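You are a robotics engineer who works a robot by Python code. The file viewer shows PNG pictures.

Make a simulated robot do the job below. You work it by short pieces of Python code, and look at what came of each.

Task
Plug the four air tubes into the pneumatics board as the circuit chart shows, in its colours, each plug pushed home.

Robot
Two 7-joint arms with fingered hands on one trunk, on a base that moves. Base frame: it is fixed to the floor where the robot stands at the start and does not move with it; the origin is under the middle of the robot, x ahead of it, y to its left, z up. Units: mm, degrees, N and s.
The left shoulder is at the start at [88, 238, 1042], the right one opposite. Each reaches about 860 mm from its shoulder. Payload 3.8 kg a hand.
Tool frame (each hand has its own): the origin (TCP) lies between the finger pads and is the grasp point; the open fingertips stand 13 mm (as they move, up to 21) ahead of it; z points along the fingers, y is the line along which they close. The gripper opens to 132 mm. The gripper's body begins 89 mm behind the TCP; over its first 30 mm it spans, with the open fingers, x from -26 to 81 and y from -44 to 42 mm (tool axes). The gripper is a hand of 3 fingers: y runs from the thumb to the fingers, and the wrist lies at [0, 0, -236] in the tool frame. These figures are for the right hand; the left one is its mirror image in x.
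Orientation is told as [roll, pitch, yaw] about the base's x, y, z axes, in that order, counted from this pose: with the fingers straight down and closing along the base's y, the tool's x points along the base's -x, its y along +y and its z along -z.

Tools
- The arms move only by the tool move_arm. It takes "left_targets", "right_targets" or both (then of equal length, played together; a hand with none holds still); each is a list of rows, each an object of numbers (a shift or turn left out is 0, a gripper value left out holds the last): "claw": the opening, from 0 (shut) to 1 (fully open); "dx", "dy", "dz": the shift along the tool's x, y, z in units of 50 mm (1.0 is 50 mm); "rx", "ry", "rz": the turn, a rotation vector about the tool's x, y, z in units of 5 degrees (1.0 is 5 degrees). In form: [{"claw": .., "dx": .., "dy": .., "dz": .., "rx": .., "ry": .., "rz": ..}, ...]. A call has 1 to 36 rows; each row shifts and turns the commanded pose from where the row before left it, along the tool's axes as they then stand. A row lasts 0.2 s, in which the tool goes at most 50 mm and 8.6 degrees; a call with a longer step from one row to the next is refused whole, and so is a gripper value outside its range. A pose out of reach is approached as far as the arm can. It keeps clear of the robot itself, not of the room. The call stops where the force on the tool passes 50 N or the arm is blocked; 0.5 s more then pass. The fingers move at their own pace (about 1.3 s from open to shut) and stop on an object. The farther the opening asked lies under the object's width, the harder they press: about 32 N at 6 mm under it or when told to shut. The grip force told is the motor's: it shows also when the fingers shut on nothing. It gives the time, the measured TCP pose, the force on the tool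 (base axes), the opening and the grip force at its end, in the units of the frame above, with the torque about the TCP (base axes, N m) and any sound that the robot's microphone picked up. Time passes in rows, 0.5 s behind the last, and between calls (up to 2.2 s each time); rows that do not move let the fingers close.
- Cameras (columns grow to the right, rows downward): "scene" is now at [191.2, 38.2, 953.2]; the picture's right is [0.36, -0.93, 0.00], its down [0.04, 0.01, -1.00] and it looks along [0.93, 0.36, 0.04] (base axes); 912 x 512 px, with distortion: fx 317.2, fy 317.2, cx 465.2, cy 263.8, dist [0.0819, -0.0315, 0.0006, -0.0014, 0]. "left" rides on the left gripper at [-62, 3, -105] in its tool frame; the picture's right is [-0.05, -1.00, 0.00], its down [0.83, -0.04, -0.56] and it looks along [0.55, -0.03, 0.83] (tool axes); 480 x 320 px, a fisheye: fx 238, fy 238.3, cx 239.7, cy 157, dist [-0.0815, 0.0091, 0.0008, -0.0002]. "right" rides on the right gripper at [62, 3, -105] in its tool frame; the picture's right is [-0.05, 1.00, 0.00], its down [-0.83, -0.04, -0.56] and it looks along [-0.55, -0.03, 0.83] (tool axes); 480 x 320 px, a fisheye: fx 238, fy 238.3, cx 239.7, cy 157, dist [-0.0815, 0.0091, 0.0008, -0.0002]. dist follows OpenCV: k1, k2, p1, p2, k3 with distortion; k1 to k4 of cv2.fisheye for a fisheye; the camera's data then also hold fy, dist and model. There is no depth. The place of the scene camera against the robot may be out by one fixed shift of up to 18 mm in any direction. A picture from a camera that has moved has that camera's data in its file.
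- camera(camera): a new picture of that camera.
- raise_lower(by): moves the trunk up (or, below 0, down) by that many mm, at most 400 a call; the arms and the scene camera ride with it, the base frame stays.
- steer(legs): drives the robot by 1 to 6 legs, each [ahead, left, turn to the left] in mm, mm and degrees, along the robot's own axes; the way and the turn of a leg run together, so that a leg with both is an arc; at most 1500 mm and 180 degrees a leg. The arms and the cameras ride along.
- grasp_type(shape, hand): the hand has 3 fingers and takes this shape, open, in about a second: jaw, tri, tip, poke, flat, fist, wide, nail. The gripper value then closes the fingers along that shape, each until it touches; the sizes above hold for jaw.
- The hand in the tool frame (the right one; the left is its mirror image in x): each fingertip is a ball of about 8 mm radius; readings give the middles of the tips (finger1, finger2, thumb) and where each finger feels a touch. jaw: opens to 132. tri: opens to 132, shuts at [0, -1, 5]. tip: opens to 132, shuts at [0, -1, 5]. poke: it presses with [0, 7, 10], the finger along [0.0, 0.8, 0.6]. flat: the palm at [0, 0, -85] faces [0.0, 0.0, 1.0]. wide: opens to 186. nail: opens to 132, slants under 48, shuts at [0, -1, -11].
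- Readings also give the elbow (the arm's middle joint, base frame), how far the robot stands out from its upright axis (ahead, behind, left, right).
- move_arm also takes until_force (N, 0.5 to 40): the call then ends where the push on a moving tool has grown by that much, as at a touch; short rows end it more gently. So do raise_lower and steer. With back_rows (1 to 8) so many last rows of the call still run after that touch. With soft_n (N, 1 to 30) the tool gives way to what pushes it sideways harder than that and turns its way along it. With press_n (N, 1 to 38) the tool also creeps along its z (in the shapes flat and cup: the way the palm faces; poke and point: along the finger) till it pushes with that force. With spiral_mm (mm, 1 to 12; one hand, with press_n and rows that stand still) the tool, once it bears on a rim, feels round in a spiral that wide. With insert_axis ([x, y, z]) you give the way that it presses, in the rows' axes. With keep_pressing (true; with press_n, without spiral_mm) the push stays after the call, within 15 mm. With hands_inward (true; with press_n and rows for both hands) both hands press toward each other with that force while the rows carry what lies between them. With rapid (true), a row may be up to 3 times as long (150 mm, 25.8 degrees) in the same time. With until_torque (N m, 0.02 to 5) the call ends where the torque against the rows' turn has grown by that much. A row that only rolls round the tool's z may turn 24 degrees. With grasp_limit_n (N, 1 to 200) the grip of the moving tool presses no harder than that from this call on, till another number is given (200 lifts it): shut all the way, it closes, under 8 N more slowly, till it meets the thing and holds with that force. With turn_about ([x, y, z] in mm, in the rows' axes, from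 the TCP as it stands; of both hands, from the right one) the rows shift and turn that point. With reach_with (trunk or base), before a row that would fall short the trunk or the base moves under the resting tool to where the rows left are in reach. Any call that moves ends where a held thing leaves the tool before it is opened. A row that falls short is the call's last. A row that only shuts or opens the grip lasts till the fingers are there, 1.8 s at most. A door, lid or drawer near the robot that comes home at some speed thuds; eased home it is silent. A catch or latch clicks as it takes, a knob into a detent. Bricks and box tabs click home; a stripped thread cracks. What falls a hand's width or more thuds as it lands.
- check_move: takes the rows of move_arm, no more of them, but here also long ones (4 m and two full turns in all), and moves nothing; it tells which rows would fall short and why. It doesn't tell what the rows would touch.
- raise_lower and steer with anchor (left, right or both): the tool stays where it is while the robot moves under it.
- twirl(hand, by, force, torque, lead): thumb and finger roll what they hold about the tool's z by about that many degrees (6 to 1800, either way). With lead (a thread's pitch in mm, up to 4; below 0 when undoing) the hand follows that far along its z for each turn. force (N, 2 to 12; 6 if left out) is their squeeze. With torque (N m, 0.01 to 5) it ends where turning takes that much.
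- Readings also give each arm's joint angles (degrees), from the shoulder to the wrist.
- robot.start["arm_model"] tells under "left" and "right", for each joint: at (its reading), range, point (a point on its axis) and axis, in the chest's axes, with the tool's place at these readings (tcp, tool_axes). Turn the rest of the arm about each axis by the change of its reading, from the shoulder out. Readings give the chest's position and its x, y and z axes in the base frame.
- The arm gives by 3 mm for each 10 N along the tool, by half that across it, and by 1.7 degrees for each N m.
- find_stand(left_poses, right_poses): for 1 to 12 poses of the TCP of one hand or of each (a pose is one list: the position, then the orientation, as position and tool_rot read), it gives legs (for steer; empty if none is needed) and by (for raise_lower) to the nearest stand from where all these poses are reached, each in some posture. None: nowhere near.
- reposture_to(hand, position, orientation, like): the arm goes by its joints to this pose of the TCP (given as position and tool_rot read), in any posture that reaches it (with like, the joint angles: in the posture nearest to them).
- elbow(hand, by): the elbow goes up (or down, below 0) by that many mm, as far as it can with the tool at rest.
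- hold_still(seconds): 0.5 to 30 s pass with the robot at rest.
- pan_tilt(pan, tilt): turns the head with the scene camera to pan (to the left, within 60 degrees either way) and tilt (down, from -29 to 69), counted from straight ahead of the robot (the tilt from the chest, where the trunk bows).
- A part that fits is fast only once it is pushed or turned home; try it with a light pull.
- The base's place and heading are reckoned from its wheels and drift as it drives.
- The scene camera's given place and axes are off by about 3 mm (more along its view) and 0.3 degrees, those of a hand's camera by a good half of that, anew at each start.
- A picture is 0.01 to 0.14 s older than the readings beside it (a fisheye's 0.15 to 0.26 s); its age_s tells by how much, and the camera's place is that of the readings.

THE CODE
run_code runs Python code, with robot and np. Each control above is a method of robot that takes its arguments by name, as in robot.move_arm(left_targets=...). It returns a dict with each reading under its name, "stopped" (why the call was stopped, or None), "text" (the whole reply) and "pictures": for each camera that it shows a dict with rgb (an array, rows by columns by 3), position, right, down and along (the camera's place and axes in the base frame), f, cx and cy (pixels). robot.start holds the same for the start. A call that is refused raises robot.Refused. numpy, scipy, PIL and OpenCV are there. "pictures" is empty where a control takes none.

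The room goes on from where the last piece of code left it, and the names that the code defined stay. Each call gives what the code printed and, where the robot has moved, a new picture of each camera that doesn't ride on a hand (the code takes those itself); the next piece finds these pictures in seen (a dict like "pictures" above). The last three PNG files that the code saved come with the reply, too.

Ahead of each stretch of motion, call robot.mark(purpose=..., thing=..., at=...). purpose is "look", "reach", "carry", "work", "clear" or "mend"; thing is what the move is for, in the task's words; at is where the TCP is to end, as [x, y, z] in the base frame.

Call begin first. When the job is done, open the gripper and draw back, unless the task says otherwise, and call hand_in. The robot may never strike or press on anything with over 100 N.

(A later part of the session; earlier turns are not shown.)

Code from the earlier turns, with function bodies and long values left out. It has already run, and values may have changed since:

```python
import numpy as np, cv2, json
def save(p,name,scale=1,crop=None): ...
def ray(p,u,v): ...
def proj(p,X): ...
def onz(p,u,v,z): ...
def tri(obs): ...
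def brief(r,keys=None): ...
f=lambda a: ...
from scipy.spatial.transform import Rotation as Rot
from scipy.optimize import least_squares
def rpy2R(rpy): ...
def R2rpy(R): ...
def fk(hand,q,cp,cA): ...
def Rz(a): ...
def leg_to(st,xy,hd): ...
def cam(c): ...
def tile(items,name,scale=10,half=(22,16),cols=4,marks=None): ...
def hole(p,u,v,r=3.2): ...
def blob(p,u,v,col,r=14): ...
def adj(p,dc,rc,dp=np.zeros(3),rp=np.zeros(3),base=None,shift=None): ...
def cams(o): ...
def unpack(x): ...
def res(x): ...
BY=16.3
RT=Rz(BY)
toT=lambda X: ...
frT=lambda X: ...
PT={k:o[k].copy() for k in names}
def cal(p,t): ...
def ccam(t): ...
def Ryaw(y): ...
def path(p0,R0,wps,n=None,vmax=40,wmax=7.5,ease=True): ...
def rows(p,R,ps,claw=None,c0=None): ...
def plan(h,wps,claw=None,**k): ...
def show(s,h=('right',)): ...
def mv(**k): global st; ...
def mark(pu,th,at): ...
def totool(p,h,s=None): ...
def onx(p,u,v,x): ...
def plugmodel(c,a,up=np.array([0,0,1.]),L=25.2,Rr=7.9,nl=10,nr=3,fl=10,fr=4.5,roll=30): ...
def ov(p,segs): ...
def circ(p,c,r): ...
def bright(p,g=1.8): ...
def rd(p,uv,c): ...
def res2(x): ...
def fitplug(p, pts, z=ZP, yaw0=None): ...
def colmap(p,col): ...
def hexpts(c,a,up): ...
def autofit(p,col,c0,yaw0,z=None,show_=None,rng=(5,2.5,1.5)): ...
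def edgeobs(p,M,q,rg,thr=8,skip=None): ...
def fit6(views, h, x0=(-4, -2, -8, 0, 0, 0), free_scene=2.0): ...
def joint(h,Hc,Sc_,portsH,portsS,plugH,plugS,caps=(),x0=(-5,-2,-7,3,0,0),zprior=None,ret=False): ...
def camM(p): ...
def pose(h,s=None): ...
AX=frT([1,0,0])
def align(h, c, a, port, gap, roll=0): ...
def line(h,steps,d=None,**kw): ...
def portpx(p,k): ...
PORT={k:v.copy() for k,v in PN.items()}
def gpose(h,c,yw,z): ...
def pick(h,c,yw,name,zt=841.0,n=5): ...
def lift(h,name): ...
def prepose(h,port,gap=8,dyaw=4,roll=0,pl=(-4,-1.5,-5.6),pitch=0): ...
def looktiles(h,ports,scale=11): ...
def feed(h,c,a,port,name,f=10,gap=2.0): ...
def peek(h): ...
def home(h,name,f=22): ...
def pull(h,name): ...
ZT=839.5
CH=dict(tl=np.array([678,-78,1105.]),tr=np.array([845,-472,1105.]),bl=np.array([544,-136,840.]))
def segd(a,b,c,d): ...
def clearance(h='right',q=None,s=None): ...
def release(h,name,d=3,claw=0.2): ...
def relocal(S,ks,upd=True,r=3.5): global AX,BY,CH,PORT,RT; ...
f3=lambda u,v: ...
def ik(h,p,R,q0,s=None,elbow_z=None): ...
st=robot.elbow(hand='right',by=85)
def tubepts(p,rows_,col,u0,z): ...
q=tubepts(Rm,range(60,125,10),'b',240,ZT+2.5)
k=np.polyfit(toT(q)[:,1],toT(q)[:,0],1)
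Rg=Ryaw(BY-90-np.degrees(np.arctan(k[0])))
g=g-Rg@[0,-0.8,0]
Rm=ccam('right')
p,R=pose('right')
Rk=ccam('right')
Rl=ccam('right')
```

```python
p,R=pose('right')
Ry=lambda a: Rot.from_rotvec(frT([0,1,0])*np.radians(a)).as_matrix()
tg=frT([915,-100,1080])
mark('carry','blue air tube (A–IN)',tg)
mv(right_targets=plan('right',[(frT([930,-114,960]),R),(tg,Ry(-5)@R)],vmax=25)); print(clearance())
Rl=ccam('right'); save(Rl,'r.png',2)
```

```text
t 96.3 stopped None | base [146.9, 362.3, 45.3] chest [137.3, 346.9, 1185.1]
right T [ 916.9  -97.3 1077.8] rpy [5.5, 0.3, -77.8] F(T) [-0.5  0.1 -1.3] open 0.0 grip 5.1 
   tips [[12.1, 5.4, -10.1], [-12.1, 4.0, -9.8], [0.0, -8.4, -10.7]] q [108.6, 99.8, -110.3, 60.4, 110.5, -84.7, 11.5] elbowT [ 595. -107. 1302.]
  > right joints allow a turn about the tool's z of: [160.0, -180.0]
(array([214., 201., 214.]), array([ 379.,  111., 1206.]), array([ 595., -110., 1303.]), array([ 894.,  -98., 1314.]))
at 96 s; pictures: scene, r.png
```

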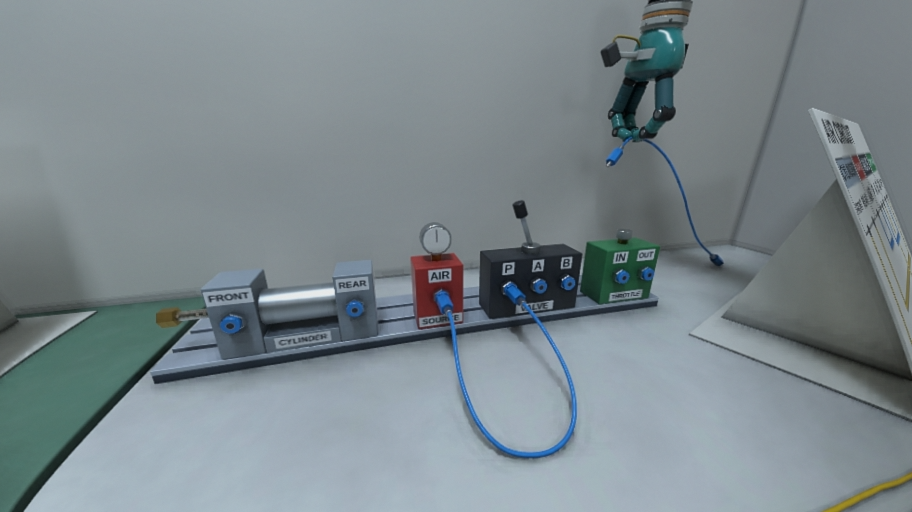

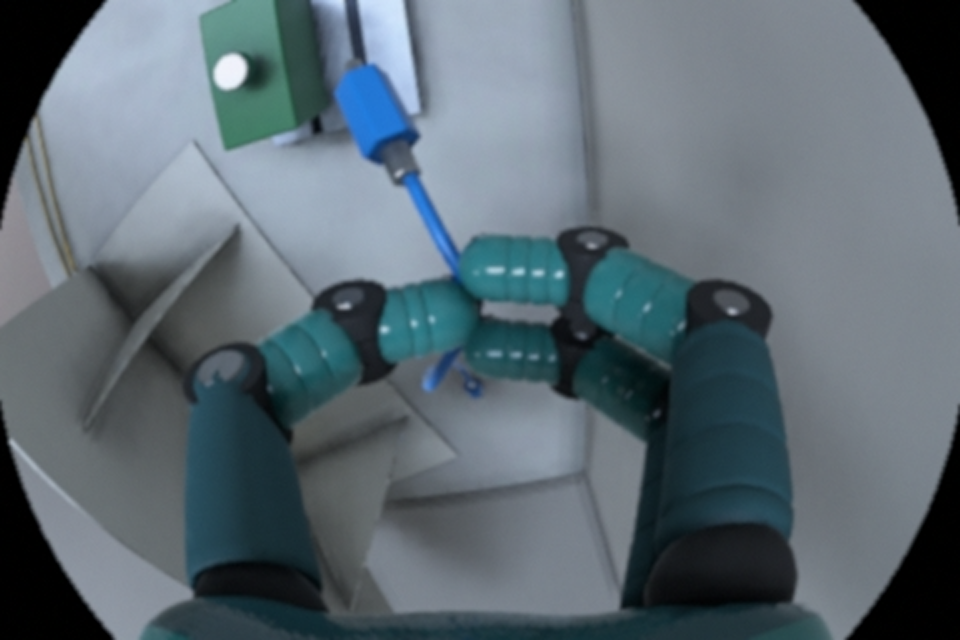

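```python
p,R1_=pose('right'); R_v=Ryaw(BY-94)
tg=frT([900,10,1310])
mark('carry','blue air tube (A–IN)',tg)
rw=plan('right',[(frT([912,-70,1200]),Ry(-18)@R_v),(tg,Ry(-30)@R_v)],vmax=25); print(robot.check_move(right_targets=rw)['text'])
mv(right_targets=rw); print(clearance())
Rl=ccam('right'); save(Rl,'r.png',2)
```

```text
every row is in reach
right fingertips at the last pose, as now bent (base frame): [[859.0, 273.0, 1323.0], [863.0, 249.0, 1321.0], [850.0, 258.0, 1317.0]]
t 99.9 stopped None | base [146.9, 362.3, 45.3] chest [136.7, 346.2, 1185.7]
right T [ 899.9   12.9 1311.2] rpy [29.7, 2.0, -77.8] F(T) [ 0.3 -0.8 -0.9] open 0.0 grip 5.0 
   tips [[12.1, 5.4, -10.1], [-12.1, 4.0, -9.8], [0.0, -8.4, -10.7]] q [133.3, 100.3, -93.3, 78.3, 90.1, -98.6, 34.7] elbowT [ 572. -112. 1346.]
  > right joints allow a turn about the tool's z of: [130.0, -200.0]
(array([257., 264., 348.]), array([ 374.,  111., 1215.]), array([ 573., -110., 1345.]), array([ 784.,   14., 1517.]))
at 100 s; pictures: scene, r.png
```

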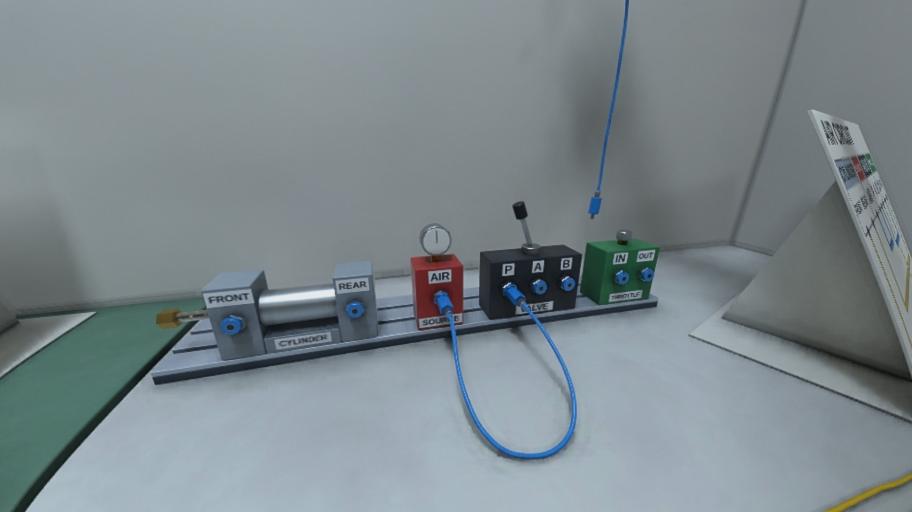

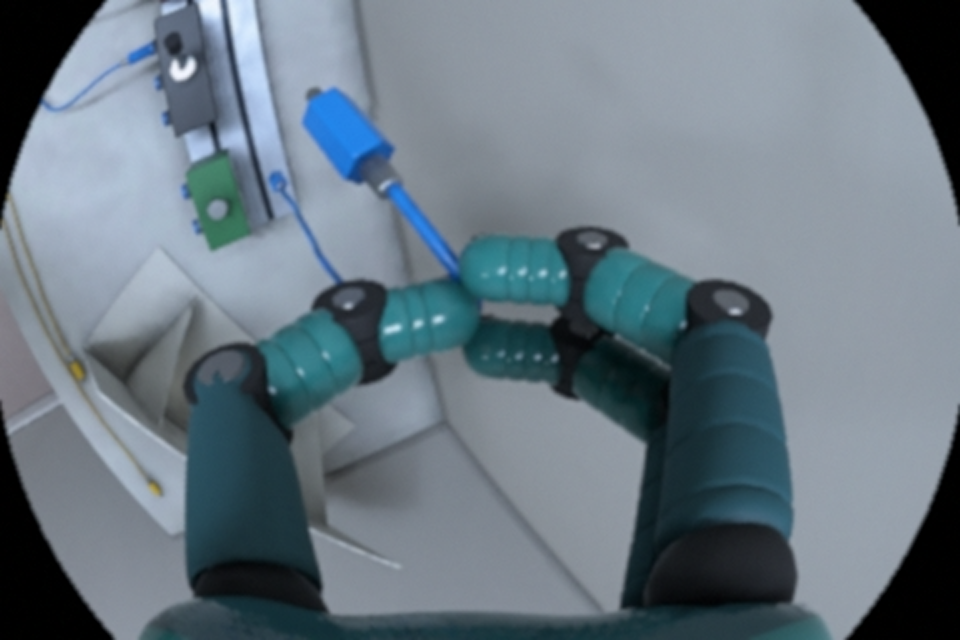

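```python
Sm=ccam('scene')
print('tip',toT(tri([(Sm,595,207),(Rl,138.5,90)])[0]),tri([(Sm,595,207),(Rl,138.5,90)])[1])
for uv in [(530,458),(830,508),(905,476),(690,335),(900,412)]: print(uv,toT(onz(Sm,*uv,ZT+2)))
p,R=pose('right'); print(toT(p))
wp=[(frT([760,35,1305]),Ry(-25)@R_v),(frT([620,30,1230]),Ry(-12)@R_v),(frT([585,10,1185]),Ry(-8)@R_v)]
rw=plan('right',wp,vmax=25); print(len(rw),robot.check_move(right_targets=rw)['text'])
wp2=wp+[(frT([575,150,1040]),R_v),(frT([572,270,900]),R_v),(frT([572,320,842]),R_v)]
print(robot.check_move(right_targets=plan('right',wp2,vmax=45))['text'])
```

```text
tip [879.37 -14.05 982.7 ] [1.3, 1.3]
(530, 458) [605.52 223.43 841.5 ]
(830, 508) [518.7   40.88 841.5 ]
(905, 476) [514.94 -45.1  841.5 ]
(690, 335) [713.22 -57.79 841.5 ]
(900, 412) [ 558.82 -132.27  841.5 ]
[ 901.77   11.87 1310.79]
17 every row is in reach
right fingertips at the last pose, as now bent (base frame): [[559.0, 183.0, 1197.0], [563.0, 159.0, 1196.0], [549.0, 168.0, 1196.0]]
right hand would fall short: row 12, 13, 14, 15, 16, 17, 18, 19, 20, 21 (row 12: joint 2, 4 at its end (1 is at the shoulder); short by 45.0 mm and 1.0 degrees; another posture of the arm reaches the last pose; with reach_with the robot looks for a place from which the rows are in reach)
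right fingertips at the last pose, as now bent (base frame): [[461.0, 476.0, 852.0], [465.0, 453.0, 852.0], [451.0, 462.0, 853.0]]
at 101 s; pictures: scene
```

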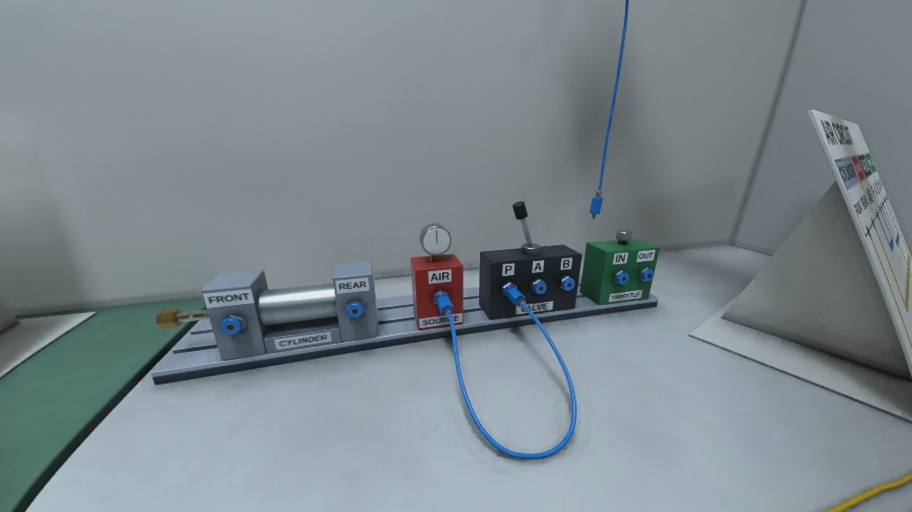

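```python
def standstate(X,Y,hd):
    x,y,h=st['robot x, y, heading']; b=frT([X,Y,0]); Q=Rz(BY+hd-h)
    return {'chest position':b+Q@(np.array(st['chest position'])-[x,y,0]),'chest axes':np.array(st['chest axes'])@Q.T}
RX=lambda a: Rot.from_rotvec(AX*np.radians(a)).as_matrix()
tests={'Y2L':([512,501,838],Ryaw(BY+90)),'Y1L':([500,258,838],Ryaw(BY+90)),'B2L':([572,380,838],Ryaw(BY+90)),'B2R':([580,-30,838],Ryaw(BY-60)),'YR':([530,-60,838],Ryaw(BY-90)),
 'FRONT':([762,476,896],Ryaw(BY+3)),'REAR':([762,359,896],Ryaw(BY+3)),'A':([762,126,896],RX(11)@Ryaw(BY+3)),'B':([762,83,896],RX(11)@Ryaw(BY+3)),'OUT':([762,-44,896],RX(11)@Ryaw(BY+3))}
for stand in [(190,450,15),(200,450,18),(185,470,22)]:
    s_=standstate(*stand); hc=np.array([stand[0],stand[1],0])+Rz(stand[2])@[165,0,1085]; print(stand,hc)
    for k,(pp,RR) in tests.items():
        q,e=ik('right',frT(pp),RR,np.array([70,60,-70,95,85,-82,-30.]),s=s_,elbow_z=1150); cl=clearance(q=q,s=s_)
        print('  ',k,q.round(),'err %.1f'%e,'chart',cl[0],'d %.0f'%np.linalg.norm(cl[3]-cl[1]),'head %.0f'%min(segd(cl[2],cl[3],hc,hc),segd(cl[3],np.array(pp,float),hc,hc)))
```

```text
(190, 450, 15) [ 349.38  492.71 1085.  ]
   Y2L [ 83.  36. -87. 114.  76. -77. -68.] err 0.0 chart [310. 310. 597.] d 386 head 163
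   Y1L [ 47.  79. -65. 142.  66. -78. -90.] err 0.0 chart [206. 206. 373.] d 260 head 279
   B2L [ 72.  58. -81. 121.  74. -77. -85.] err 0.0 chart [200. 200. 465.] d 359 head 250
   B2R [-24.  82.  13. 105.  81. -76.  -9.] err 0.0 chart [355.  91.  79.] d 425 head 565
   YR [ 120.  133. -147.  111.   85.  -60.   14.] err 7.6 chart [424. 132.  83.] d 400 head 574
   FRONT [ 81.  35. -68.  66.  82. -87. -31.] err 0.0 chart [314. 314. 555.] d 553 head 357
   REAR [ 74.  52. -64.  81.  82. -87. -35.] err 0.0 chart [222. 222. 440.] d 510 head 412
   A [ 47.  77. -41.  80.  94. -82. -68.] err 0.0 chart [201. 118. 177.] d 514 head 533
   B [ 43.  78. -37.  75.  95. -83. -75.] err 0.0 chart [208.  92. 142.] d 528 head 543
   OUT [ 42.  79. -33.  52.  95. -87. -98.] err 0.0 chart [210.  29.  75.] d 583 head 545
(200, 450, 18) [ 356.92  500.99 1085.  ]
   Y2L [ 82.  38. -88. 118.  75. -77. -63.] err 0.0 chart [312. 312. 597.] d 370 head 155
   Y1L [ 39.  81. -58. 144.  66. -79. -89.] err 3.7 chart [191. 191. 371.] d 248 head 286
   B2L [ 70.  61. -80. 125.  73. -77. -81.] err 0.0 chart [191. 191. 465.] d 338 head 247
   B2R [ 115.  125. -147.  110.   89.  -53.  -10.] err 4.5 chart [369.  96.  81.] d 403 head 570
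   YR [ 129.  147. -147.  111.   76.  -73.   11.] err 0.5 chart [410. 119.  77.] d 401 head 576
   FRONT [ 79.  40. -68.  74.  82. -87. -26.] err 0.0 chart [296. 296. 555.] d 531 head 371
   REAR [ 70.  57. -62.  88.  82. -87. -31.] err 0.0 chart [205. 205. 440.] d 489 head 419
   A [ 36.  81. -31.  85.  94. -81. -66.] err 0.0 chart [194. 113. 177.] d 496 head 547
   B [ 31.  82. -26.  81.  95. -82. -73.] err 0.0 chart [203.  88. 142.] d 511 head 558
   OUT [ 28.  82. -21.  59.  96. -87. -96.] err 0.0 chart [210.  29.  75.] d 569 head 564
(185, 470, 22) [ 337.99  531.81 1085.  ]
   Y2L [ 79.  46. -86. 123.  73. -77. -63.] err 0.0 chart [312. 312. 597.] d 350 head 177
   Y1L [ 16.  85. -35. 144.  66. -79. -95.] err 3.2 chart [222. 222. 370.] d 249 head 323
   B2L [ 63.  69. -74. 128.  72. -77. -84.] err 0.0 chart [197. 197. 465.] d 327 head 279
   B2R [ 134.  147. -147.  105.   77.  -75.  -19.] err 7.0 chart [377.  98.  80.] d 425 head 587
   YR [ 122.  147. -143.  106.   81.  -69.    7.] err 1.6 chart [413. 117.  76.] d 421 head 597
   FRONT [ 76.  48. -65.  78.  82. -87. -27.] err 0.0 chart [298. 298. 555.] d 519 head 401
   REAR [ 65.  64. -58.  90.  83. -87. -33.] err 0.0 chart [213. 213. 440.] d 482 head 448
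   A [ 25.  83. -21.  82.  95. -82. -70.] err 0.0 chart [207. 122. 177.] d 506 head 565
   B [ 21.  84. -16.  77.  95. -83. -77.] err 0.0 chart [213.  96. 142.] d 522 head 571
   OUT [  22.   83.  -15.   51.   96.  -88. -102.] err 0.0 chart [211.  30.  75.] d 584 head 570
at 101 s; pictures: none, as the robot has not moved
```

```python
for stand in [(190,450,15),(185,430,12),(215,470,15)]:
  s_=standstate(*stand); print(stand)
  for X in (744,762):
    q=np.array([42,79,-33,52,95,-87,-98.])
    for ez in (1150,1200,1240,1280,1320):
        q,e=ik('right',frT([X,-44,896]),RX(8)@Ryaw(BY+3),q,s=s_,elbow_z=ez); cl=clearance(q=q,s=s_); print('  ',X,ez,q.round(),'err %.1f'%e,cl[0],cl[2],cl[3])
```

```text
(190, 450, 15)
   744 1150 [ 34.  81. -27.  62.  93. -87. -93.] err 0.0 [227.  30.  63.] [ 447.  -51. 1150.] [ 744.  -77. 1130.]
   744 1200 [ 51.  89. -61.  63. 110. -75. -95.] err 0.0 [241.  41.  63.] [ 455.  -48. 1200.] [ 744.  -77. 1130.]
   744 1240 [  76.   90. -101.   63.  126.  -67. -100.] err 0.0 [249.  49.  63.] [ 469.  -33. 1240.] [ 744.  -77. 1130.]
   744 1280 [ 102.   83. -146.   62.  152.  -58. -112.] err 0.0 [260.  57.  63.] [ 497.    1. 1280.] [ 744.  -77. 1130.]
   744 1320 [ 103.   84. -147.   63.  151.  -57. -111.] err 1.0 [262.  57.  62.] [ 496.    1. 1282.] [ 742.  -76. 1131.]
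   762 1150 [ 41.  79. -32.  55.  92. -87. -96.] err 0.0 [212.  32.  79.] [ 466.  -37. 1150.] [ 762.  -77. 1130.]
   762 1200 [ 59.  86. -70.  56. 113. -76. -98.] err 0.0 [225.  45.  79.] [ 474.  -33. 1200.] [ 762.  -77. 1130.]
   762 1240 [  82.   86. -111.   56.  133.  -67. -104.] err 0.0 [235.  57.  79.] [ 491.  -15. 1240.] [ 762.  -77. 1130.]
   762 1280 [ 100.   79. -147.   55.  157.  -60. -115.] err 0.4 [247.  66.  79.] [ 513.   15. 1270.] [ 761.  -76. 1130.]
   762 1320 [ 100.   80. -147.   57.  156.  -59. -114.] err 1.7 [250.  66.  78.] [ 511.   13. 1273.] [ 759.  -75. 1131.]
(185, 430, 12)
   744 1150 [ 45.  78. -36.  61.  92. -86. -91.] err 0.0 [226.  30.  63.] [ 446.  -63. 1150.] [ 744.  -77. 1130.]
   744 1200 [ 61.  84. -70.  62. 110. -75. -93.] err 0.0 [241.  40.  63.] [ 454.  -60. 1200.] [ 744.  -77. 1130.]
   744 1240 [  82.   84. -106.   62.  127.  -66.  -98.] err 0.0 [249.  48.  63.] [ 468.  -45. 1240.] [ 744.  -77. 1130.]
   744 1280 [ 103.   77. -146.   61.  154.  -57. -110.] err 0.0 [259.  57.  63.] [ 495.   -8. 1280.] [ 744.  -77. 1130.]
   744 1320 [ 104.   77. -147.   62.  153.  -56. -109.] err 1.2 [262.  57.  62.] [ 493.   -8. 1283.] [ 742.  -76. 1131.]
   762 1150 [ 50.  75. -41.  54.  92. -87. -93.] err 0.0 [211.  31.  79.] [ 465.  -48. 1150.] [ 762.  -77. 1130.]
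   762 1200 [ 67.  81. -77.  55. 113. -75. -96.] err 0.0 [225.  45.  79.] [ 473.  -44. 1200.] [ 762.  -77. 1130.]
   762 1240 [  87.   79. -115.   55.  134.  -66. -102.] err 0.0 [235.  56.  79.] [ 489.  -25. 1240.] [ 762.  -77. 1130.]
   762 1280 [ 100.   73. -147.   54.  159.  -60. -113.] err 0.5 [246.  65.  79.] [ 509.    6. 1269.] [ 761.  -76. 1130.]
   762 1320 [ 101.   73. -147.   56.  157.  -59. -112.] err 2.0 [249.  65.  77.] [ 507.    4. 1272.] [ 759.  -75. 1131.]
(215, 470, 15)
   744 1150 [ 24.  83. -18.  65.  93. -87. -94.] err 0.0 [227.  30.  63.] [ 447.  -46. 1150.] [ 744.  -77. 1130.]
   744 1200 [ 39.  92. -49.  66. 110. -76. -96.] err 0.0 [241.  41.  63.] [ 455.  -43. 1200.] [ 744.  -77. 1130.]
   744 1240 [  68.   95.  -91.   67.  124.  -67. -101.] err 0.0 [249.  49.  63.] [ 470.  -30. 1240.] [ 744.  -77. 1130.]
   744 1280 [ 101.   90. -141.   66.  144.  -58. -110.] err 0.0 [260.  57.  63.] [ 496.   -2. 1280.] [ 744.  -77. 1130.]
   744 1320 [ 104.   89. -147.   66.  147.  -56. -112.] err 0.7 [263.  58.  62.] [ 500.    3. 1286.] [ 743.  -76. 1131.]
   762 1150 [ 32.  81. -25.  59.  93. -87. -96.] err 0.0 [212.  32.  79.] [ 467.  -34. 1150.] [ 762.  -77. 1130.]
   762 1200 [ 49.  90. -60.  60. 112. -76. -98.] err 0.0 [225.  45.  79.] [ 475.  -31. 1200.] [ 762.  -77. 1130.]
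   762 1240 [  76.   91. -102.   61.  128.  -67. -104.] err 0.0 [235.  57.  79.] [ 491.  -16. 1240.] [ 762.  -77. 1130.]
   762 1280 [ 101.   84. -147.   60.  153.  -59. -115.] err 0.1 [249.  68.  79.] [ 519.   17. 1277.] [ 762.  -77. 1130.]
   762 1320 [ 102.   85. -147.   61.  152.  -58. -114.] err 1.2 [251.  68.  78.] [ 516.   15. 1279.] [ 760.  -75. 1131.]
at 101 s; pictures: none, as the robot has not moved
```

```python
tg=frT([692,205,1275])
mark('carry','blue air tube (A–IN)',frT([585,115,1275]))
rw=plan('right',[(frT([835,52,1318]),Ry(-27)@R_v),(frT([750,85,1310]),None),(tg,Rz(15)@Ry(-22)@R_v)],vmax=25); print(len(rw),robot.check_move(right_targets=rw)['text'])
s_=standstate(200,370,8); hc=np.array([200,370,0])+Rz(8)@[165,0,1085]
tests.update({'Y1R':([500,-401,838],Ryaw(BY-90)),'OUT':([762,-44,896],RX(-15)@Ryaw(BY+3)),'IN':([762,-2,896],RX(-15)@Ryaw(BY+3)),'A':([762,126,896],RX(15)@Ryaw(BY+3)),'B':([762,83,896],RX(15)@Ryaw(BY+3)),'FRONT':([762,476,896],RX(8)@Ryaw(BY+3))})
for k,(pp,RR) in tests.items():
    q,e=ik('right',frT(pp),RR,np.array([70,70,-70,95,85,-82,-30.]),s=s_,elbow_z=1160); cl=clearance(q=q,s=s_)
    print('  ',k,q.round(),'err %.1f'%e,'chart',cl[0],'d %.0f'%np.linalg.norm(cl[3]-cl[1]),'head %.0f'%min(segd(cl[2],cl[3],hc,hc),segd(cl[3],np.array(pp,float),hc,hc)))
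```

```text
15 every row is in reach
right fingertips at the last pose, as now bent (base frame): [[602.0, 399.0, 1287.0], [612.0, 377.0, 1286.0], [596.0, 382.0, 1283.0]]
   Y2L [ 91.  15. -90.  95.  83. -74. -73.] err 0.0 chart [316. 316. 597.] d 464 head 167
   Y1L [ 75.  57. -88. 134.  69. -75. -77.] err 0.0 chart [157. 157. 373.] d 300 head 192
   B2L [ 84.  37. -88. 107.  79. -74. -83.] err 0.0 chart [201. 201. 465.] d 419 head 209
   B2R [ 14.  87. -25. 114.  80. -74.   8.] err 0.0 chart [338.  91.  79.] d 389 head 475
   YR [-13.  86.  -1. 119.  78. -74.  34.] err 0.0 chart [391. 120.  78.] d 369 head 483
   FRONT [ 90.  15. -73.  45.  90. -78. -39.] err 0.0 chart [314. 314. 523.] d 596 head 279
   REAR [ 85.  31. -73.  64.  85. -85. -35.] err 0.0 chart [226. 226. 440.] d 557 head 341
   A [ 66.  66. -62.  79.  99. -75. -61.] err 0.0 chart [181.  87. 163.] d 516 head 482
   B [ 63.  69. -59.  77. 100. -77. -67.] err 0.0 chart [193.  63. 129.] d 524 head 499
   OUT [ 63.  70. -59.  76.  73. -90. -65.] err 0.0 chart [194.  60. 119.] d 525 head 501
   Y1R [  0.  88. -20.  43. 108. -71. -42.] err 0.0 chart [366. 291. 283.] d 600 head 589
   IN [ 66.  67. -61.  79.  73. -92. -59.] err 0.0 chart [182.  84. 150.] d 517 head 484
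at 101 s; pictures: scene
```

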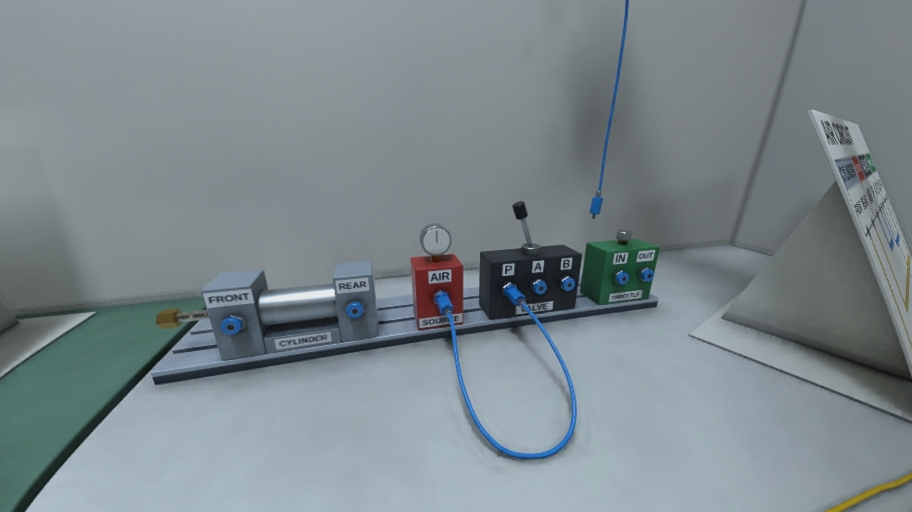

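```python
mv(right_targets=rw); print(clearance())
Sx=ccam('scene'); save(Sx,'b.png',1)
lg=leg_to(st,frT([200,370,0])[:2],BY+8); print(lg)
st=robot.steer(legs=[lg]); show(st); print(clearance())
st=robot.pan_tilt(pan=-28,tilt=28)
Sm=ccam('scene'); save(Sm,'a.png',2)
```

```text
t 104.8 stopped None | base [146.9, 362.3, 45.3] chest [136.8, 346.3, 1185.6]
right T [ 690.7  204.1 1275.2] rpy [22.2, 1.7, -62.6] F(T) [-0.4  0.1 -0.4] open 0.0 grip 4.8 
   tips [[12.1, 5.4, -10.1], [-12.1, 4.0, -9.8], [0.0, -8.4, -10.7]] q [144.9, 95.4, -92.1, 118.6, 114.2, -101.3, 70.2] elbowT [ 568.  -92. 1375.]
  > right joints allow a turn about the tool's z of: [100.0, -240.0]
(array([280., 291., 369.]), array([ 372.,  110., 1217.]), array([ 569.,  -92., 1375.]), array([ 604.,  180., 1494.]))
[-19.374542774603697, 72.82192583440336, -21.243572505240788]
t 107.2 stopped None | base [93.0, 411.2, 24.7] chest [75.7, 401.4, 1184.1]
right T [ 584.5  116.1 1275.1] rpy [22.2, 1.7, -83.2] F(T) [ 0.3  0.1 -0.7] open 0.0 grip 5.2 
   tips [[12.1, 5.4, -10.1], [-12.1, 4.0, -9.8], [0.0, -8.4, -10.7]] q [144.9, 95.3, -92.1, 118.5, 114.2, -101.3, 70.2] elbowT [ 368. -117. 1376.]
(array([407., 406., 340.]), array([ 254.,  141., 1216.]), array([ 367., -118., 1374.]), array([ 496.,  124., 1493.]))
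at 109 s; pictures: scene, b.png, a.png
```

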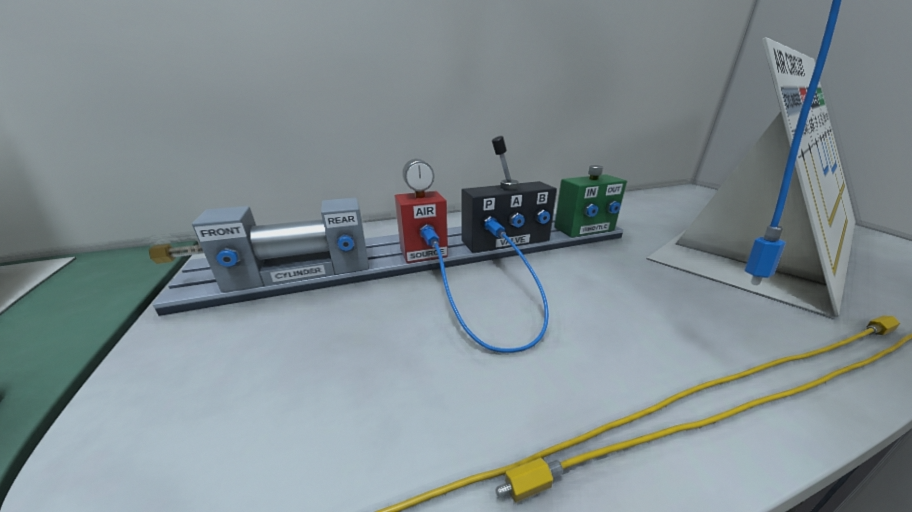

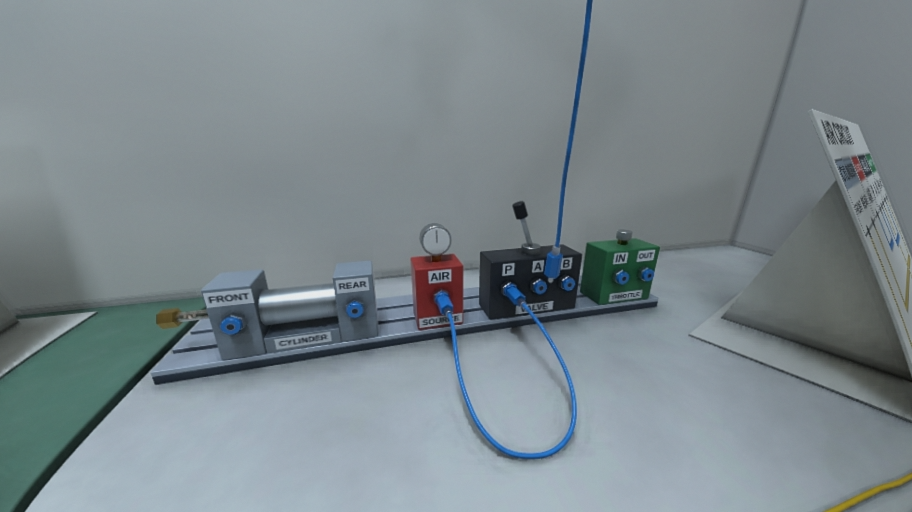

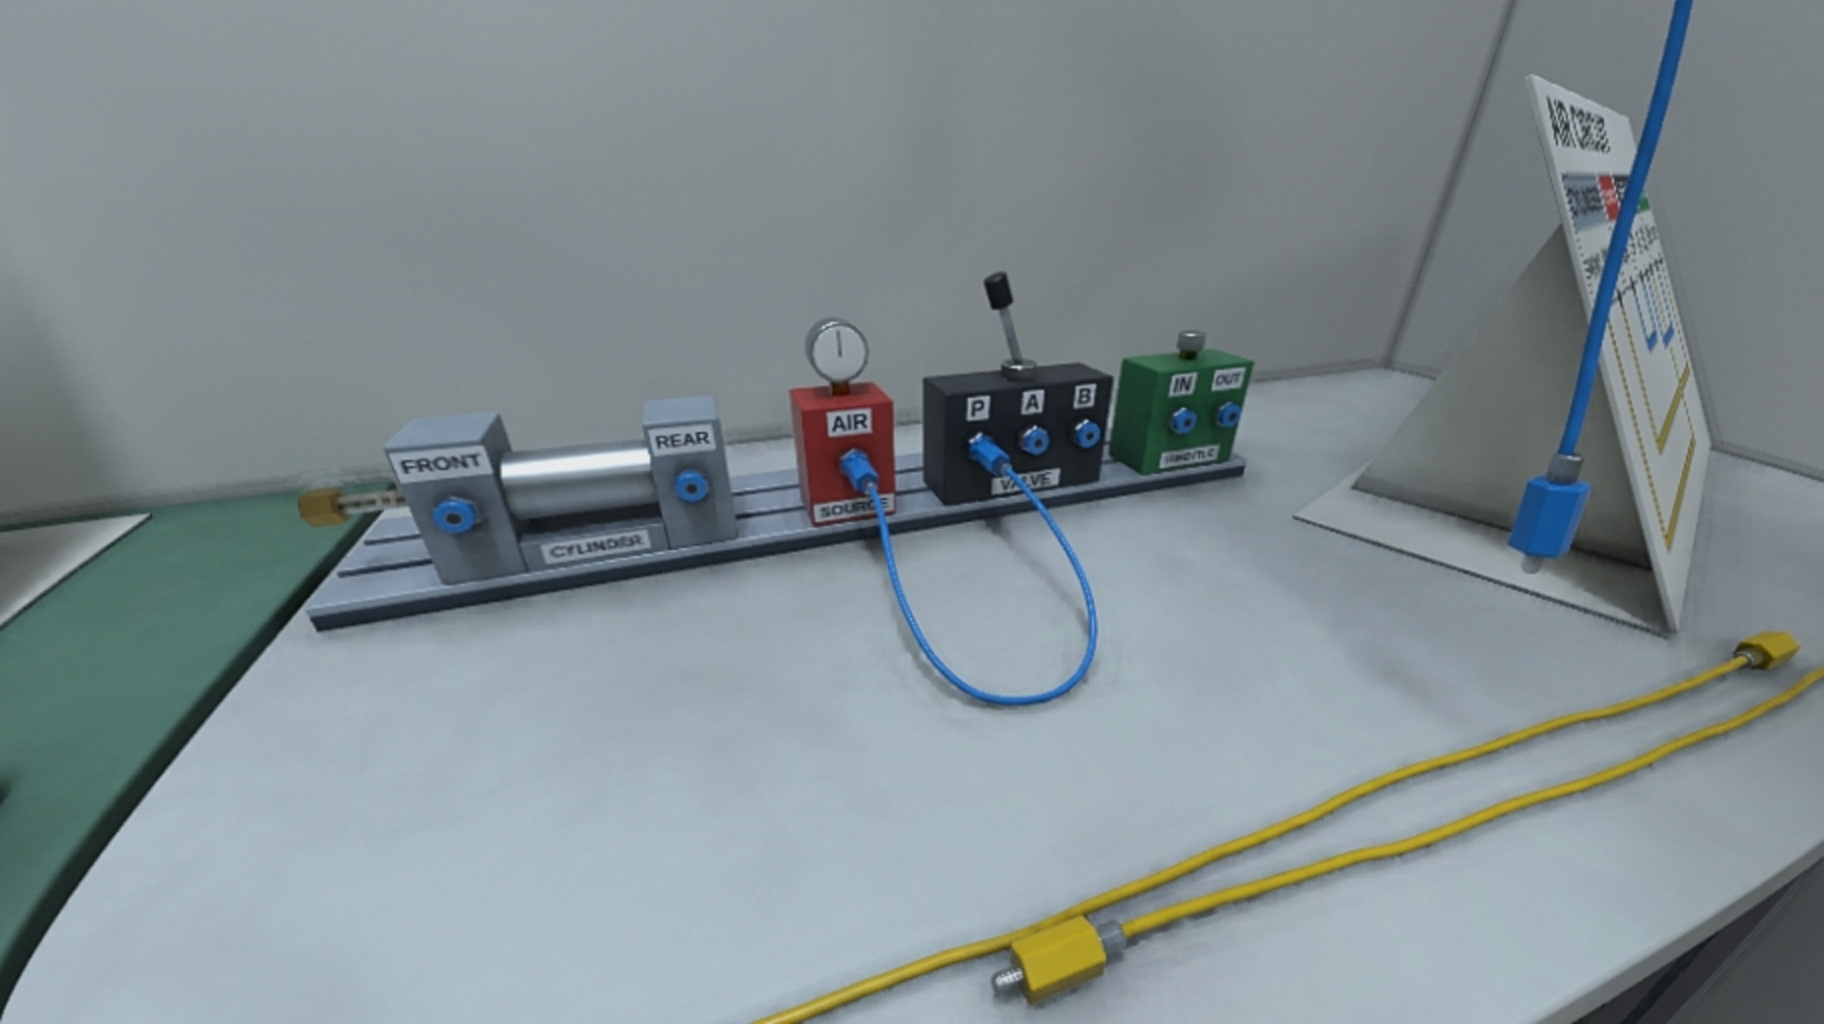

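```python
relocal(Sm,['FRONT','REAR','A','B','IN','OUT'])
Rl=ccam('right'); R_v=Ryaw(BY-90)
for uv in [(505,351),(530,478),(884,325),(700,388),(540,457)]: print(uv,toT(onz(Sm,*uv,ZT+3)))
wp=[(frT([583,100,1200]),Ry(-15)@R_v),(frT([578,170,1165]),None),(frT([577,280,1080]),Ry(-5)@R_v),(frT([590,365,960]),None),(frT([603,410,875]),Rz(-12)@R_v),(frT([606,420,845]),Rz(-12)@R_v)]
rw=plan('right',wp,vmax=28); print(len(rw),robot.check_move(right_targets=rw)['text'])
```

```text
drift T [-4.    7.71  1.15] yaw -0.23 res [-0.4 -0.8  0.  -0.2  2.2  0.4  2.8  0.5 -8.8  0.4  4.3  0.3  0.6]
BY 15.821496724528522 {'FRONT': array([774.7, 486.5, 900.7]), 'REAR': array([774.5, 369.7, 900.7]), 'AIR': array([774.3, 269. , 900.7]), 'P': array([774.3, 178.7, 900.7]), 'A': array([774.2, 136.5, 900.7]), 'B': array([774.3,  94.3, 900.7]), 'IN': array([774.1,   9.2, 900.7]), 'OUT': array([774.2, -33.1, 900.7])} {'tl': array([ 670.23,  -61.12, 1105.  ]), 'tr': array([ 839.67, -460.78, 1105.  ]), 'bl': array([ 538.67, -124.78,  840.  ])}
(505, 351) [606.16 236.9  842.5 ]
(530, 478) [499.76 270.2  842.5 ]
(884, 325) [ 517.67 -155.23  842.5 ]
(700, 388) [518.09 101.89 842.5 ]
(540, 457) [509.08 257.28 842.5 ]
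23 every row is in reach
right fingertips at the last pose, as now bent (base frame): [[469.0, 582.0, 858.0], [470.0, 558.0, 858.0], [457.0, 569.0, 859.0]]
at 111 s; pictures: scene
```

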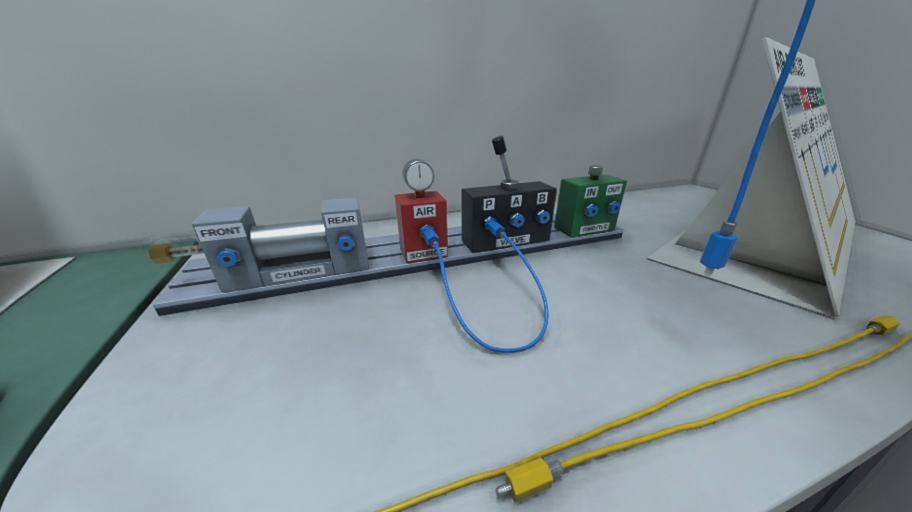

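```python
def findhole(S,k,r=3.5):
    u=proj(S,PORT[k]); im=S['rgb'].astype(float); b=cv2.GaussianBlur(im[...,2]-im[...,0],(0,0),1.0)
    m=cv2.morphologyEx((b>45).astype(np.uint8),cv2.MORPH_CLOSE,np.ones((3,3),np.uint8)); n,lab,stt,cen=cv2.connectedComponentsWithStats(m)
    i=min([j for j in range(1,n) if stt[j,4]>30],key=lambda j:np.linalg.norm(cen[j]-u)); cu,cv_=cen[i]
    ys,xs=np.mgrid[int(cv_)-6:int(cv_)+7,int(cu)-6:int(cu)+7]
    g=cv2.GaussianBlur(im[...,2],(0,0),1.0)[ys,xs]+1e3*(np.hypot(xs-cu,ys-cv_)>3.5); j=g.argmin()
    return hole(S,xs.flat[j],ys.flat[j],r)
def relocal(S,ks,upd=True,r=3.5):
    global PORT,BY,RT,AX,CH
    c0=np.mean(list(PORT.values()),0); ob={k:findhole(S,k,r) for k in ks}
    f_=lambda x,X:c0+Rz(x[2])@(X-c0)+[x[0],x[1],x[3]]
    s=least_squares(lambda x:np.r_[np.concatenate([proj(S,f_(x,PORT[k]))-ob[k] for k in ks]),x[3]/2],np.zeros(4))
    print('drift T',toT(np.r_[s.x[:2],s.x[3]]),'yaw %.2f'%s.x[2],'res',s.fun.round(1))
    if upd and np.abs(s.fun).max()<1:
        x=s.x.copy(); x[3]=0; chb={k:f_(x,frT(v)) for k,v in CH.items()}
        PORT={k:f_(x,v) for k,v in PORT.items()}; BY+=x[2]; RT=Rz(BY); AX=frT([1,0,0]); CH={k:toT(v) for k,v in chb.items()}
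        print('BY',BY,{k:toT(v).round(1) for k,v in PORT.items()},CH)
Sm=ccam('scene'); relocal(Sm,['FRONT','REAR','A','B','IN','OUT'])
R_v=Ryaw(BY-90)
wp=[(frT([583,100,1200]),Ry(-15)@R_v),(frT([578,170,1165]),None),(frT([577,280,1080]),Ry(-5)@R_v),(frT([590,365,960]),None),(frT([603,410,875]),Rz(-12)@R_v),(frT([606,420,845]),Rz(-12)@R_v)]
mark('carry','blue air tube (A–IN)',wp[-1][0])
mv(right_targets=plan('right',wp,vmax=25))
Rl=ccam('right'); save(Rl,'r.png',2)
```

```text
drift T [ 5.01  0.34 -0.32] yaw 0.71 res [ 0.1 -0.  -0.1  0.  -0.   0.1  0.1  0.1 -0.2 -0.1  0.2 -0.2 -0.2]
BY 16.530537301578477 {'FRONT': array([782. , 477.2, 900.7]), 'REAR': array([781.8, 360.3, 900.7]), 'AIR': array([781.6, 259.7, 900.7]), 'P': array([781.6, 169.4, 900.7]), 'A': array([781.5, 127.2, 900.7]), 'B': array([781.6,  85. , 900.7]), 'IN': array([781.4,  -0.1, 900.7]), 'OUT': array([781.5, -42.4, 900.7])} {'tl': array([ 677.52,  -70.43, 1105.  ]), 'tr': array([ 846.96, -470.1 , 1105.  ]), 'bl': array([ 545.96, -134.1 ,  840.  ])}
t 117.4 stopped None | base [92.8, 411.4, 24.7] chest [75.1, 402.2, 1185.4]
right T [600.5 423.5 848.6] rpy [0.7, 0.2, -85.3] F(T) [ 0.5 -0.7 -0.1] open 0.0 grip 5.3 
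   tips [[12.1, 5.4, -10.1], [-12.1, 4.0, -9.8], [0.0, -8.4, -10.7]] q [105.2, 27.7, -108.9, 96.5, 98.2, -54.9, 105.0] elbowT [ 577.  175. 1251.]
  > right joints allow a turn about the tool's z of: [70.0, -270.0]
at 117 s; pictures: scene, r.png
```

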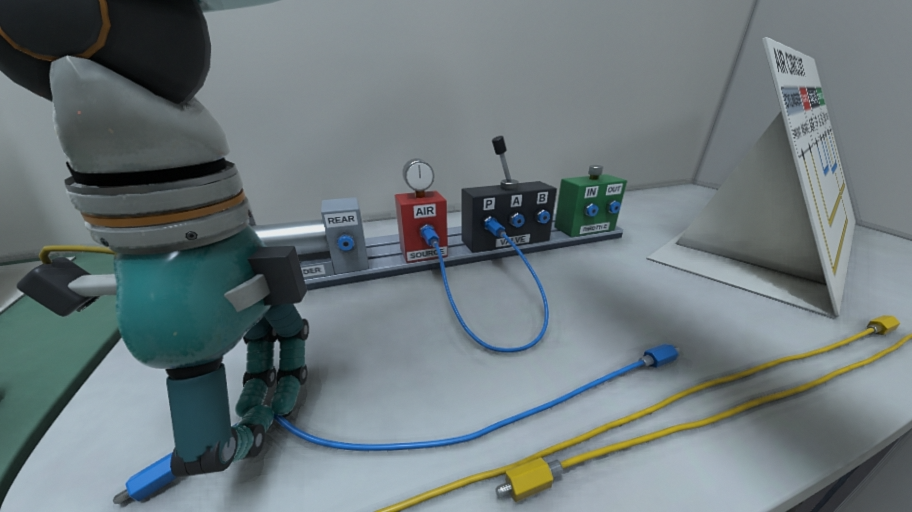

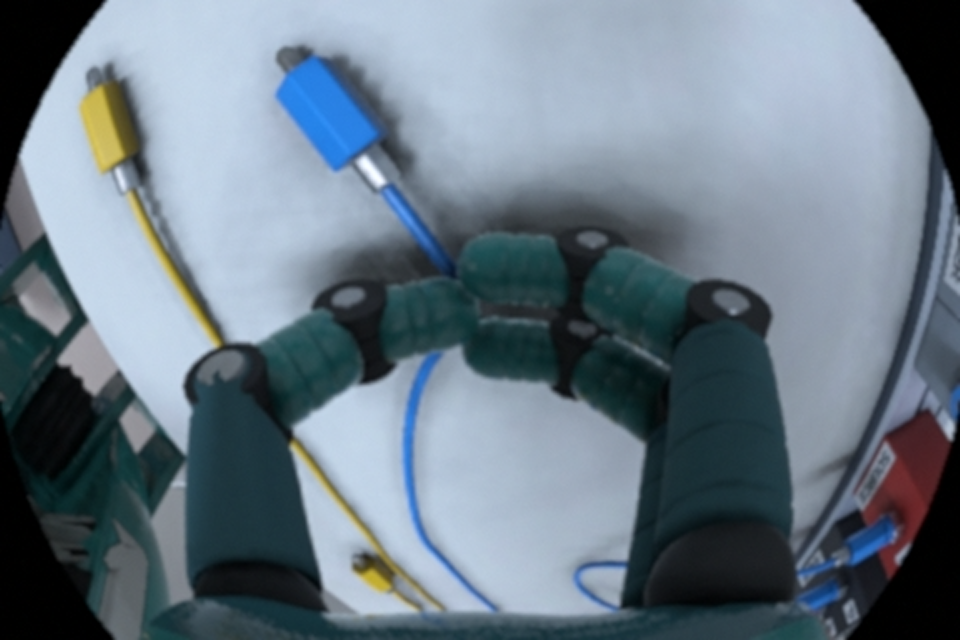

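```python
Sm=ccam('scene'); St=totool(Sm,'right')
def ony(p,u,v,y):
    o_,d=ray(p,u,v); return o_+d*(y-o_[1])/d[1]
for y in(-10,-15,-20): print(y,[ony(St,*uv,y).round(0) for uv in[(283,304),(279,250),(247,252)]],'far',ony(St,306,297,-y).round(0),ony(St,296,247,-y).round(0))
print('wrist',[ony(St,*uv,0).round(0) for uv in[(210,40),(0,60),(244,215),(72,215),(117,320)]])
tile([(bright(Sm),270,275)],'a.png',8,(50,45),1)
print('Y1R guess',toT(PT['Y1R']))
p,R=pose('right')
wp=[(p+[0,0,45],R),(frT([540,150,960]),None),(frT([480,-200,940]),None),(frT([500,-398,880]),Ryaw(BY-90))]
rw=plan('right',wp,vmax=45,claw=0.2); print(len(rw),robot.check_move(right_targets=rw)['text'])
```

```text
-10 [array([ -35.,  -10., -105.]), array([ -42.,  -10., -139.]), array([ -27.,  -10., -139.])] far [-40.  10. -96.] [ -42.   10. -131.]
-15 [array([ -38.,  -15., -108.]), array([ -44.,  -15., -141.]), array([ -30.,  -15., -141.])] far [-38.  15. -92.] [ -40.   15. -129.]
-20 [array([ -40.,  -20., -112.]), array([ -46.,  -20., -144.]), array([ -32.,  -20., -143.])] far [-35.  20. -89.] [ -38.   20. -126.]
wrist [array([ -37.,    0., -229.]), array([  45.,    0., -223.]), array([ -26.,    0., -155.]), array([  47.,    0., -158.]), array([ 55.,   0., -96.])]
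Y1R guess [ 498.88 -407.53  847.  ]
23 every row is in reach
right fingertips at the last pose, as now bent (base frame): [[596.0, -227.0, 891.0], [602.0, -250.0, 891.0], [587.0, -242.0, 893.0]]
at 117 s; pictures: scene, a.png
```

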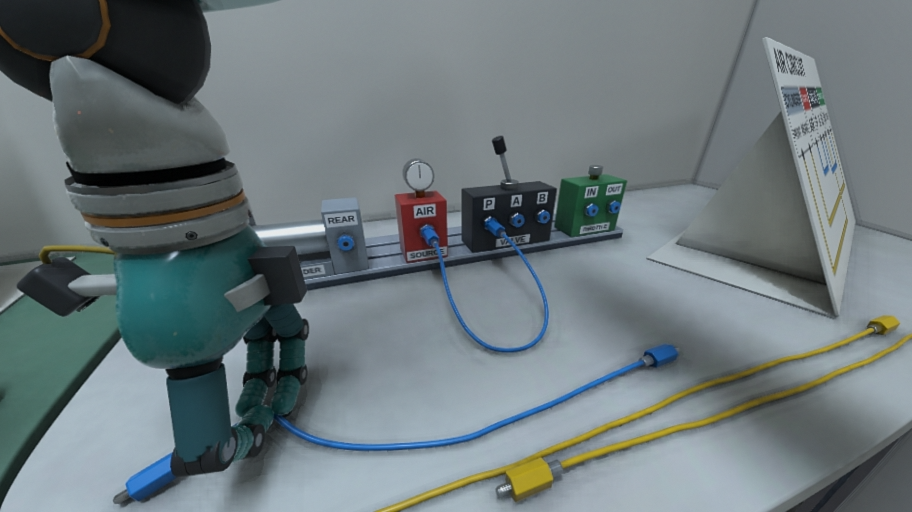

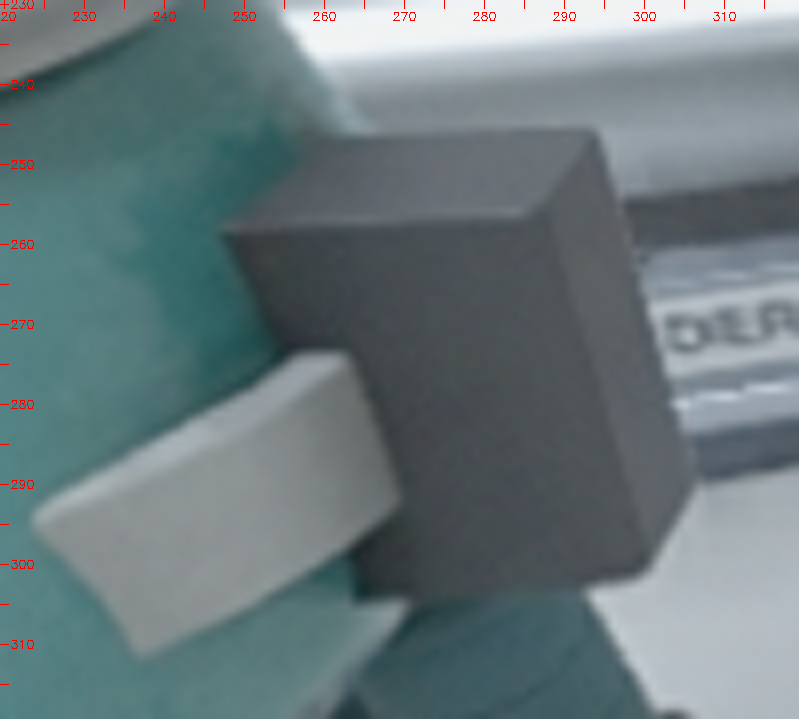

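```python
p,R=pose('right')
mark('clear','blue air tube (A–IN)',p+[0,0,40])
mv(right_targets=[dict(dz=5/50),dict(claw=0.2),dict()])
p,R=pose('right')
wp=[(p+[0,0,45],R),(frT([540,150,960]),None),(frT([480,-200,940]),None),(frT([500,-398,882]),Ryaw(BY-90))]
mark('reach','yellow air tube (REAR–OUT), right plug',wp[-1][0])
mv(right_targets=plan('right',wp,vmax=45)); print(clearance())
Rj=ccam('right'); save(Rj,'r.png',2)
```

```text
t 118.9 stopped None | base [92.8, 411.4, 24.7] chest [75.1, 402.2, 1185.4]
right T [601.9 422.8 843.3] rpy [0.7, 0.2, -85.3] F(T) [-0.8  0.4  0.1] open 26.0 grip 0.0 
   tips [[11.7, 20.6, -11.2], [-11.0, 20.5, -11.6], [-0.3, -21.4, -11.5]] q [104.7, 27.4, -109.1, 96.0, 97.8, -54.7, 104.8] elbowT [ 580.  176. 1248.]
  > left_mean force: [-0.26, 0.43, -0.48]
  > right_mean force: [-0.23, 0.0, 0.18]
  > right joints allow a turn about the tool's z of: [70.0, -270.0]
t 124.6 stopped None | base [92.8, 411.4, 24.7] chest [74.9, 401.9, 1183.5]
right T [ 502.3 -398.8  884.2] rpy [0.2, 0.2, -73.3] F(T) [0.  0.8 0. ] open 26.2 grip 0.0 
   tips [[11.7, 20.6, -11.2], [-11.0, 20.5, -11.6], [-0.3, -21.4, -11.5]] q [77.0, 100.4, -139.3, 48.5, 158.5, -59.0, -56.9] elbowT [ 363. -167. 1249.]
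  > right joints allow a turn about the tool's z of: [230.0, -120.0]
(array([358., 291., 291.]), array([ 261.,  134., 1194.]), array([ 362., -169., 1249.]), array([ 501., -399., 1118.]))
at 125 s; pictures: scene, r.png
```

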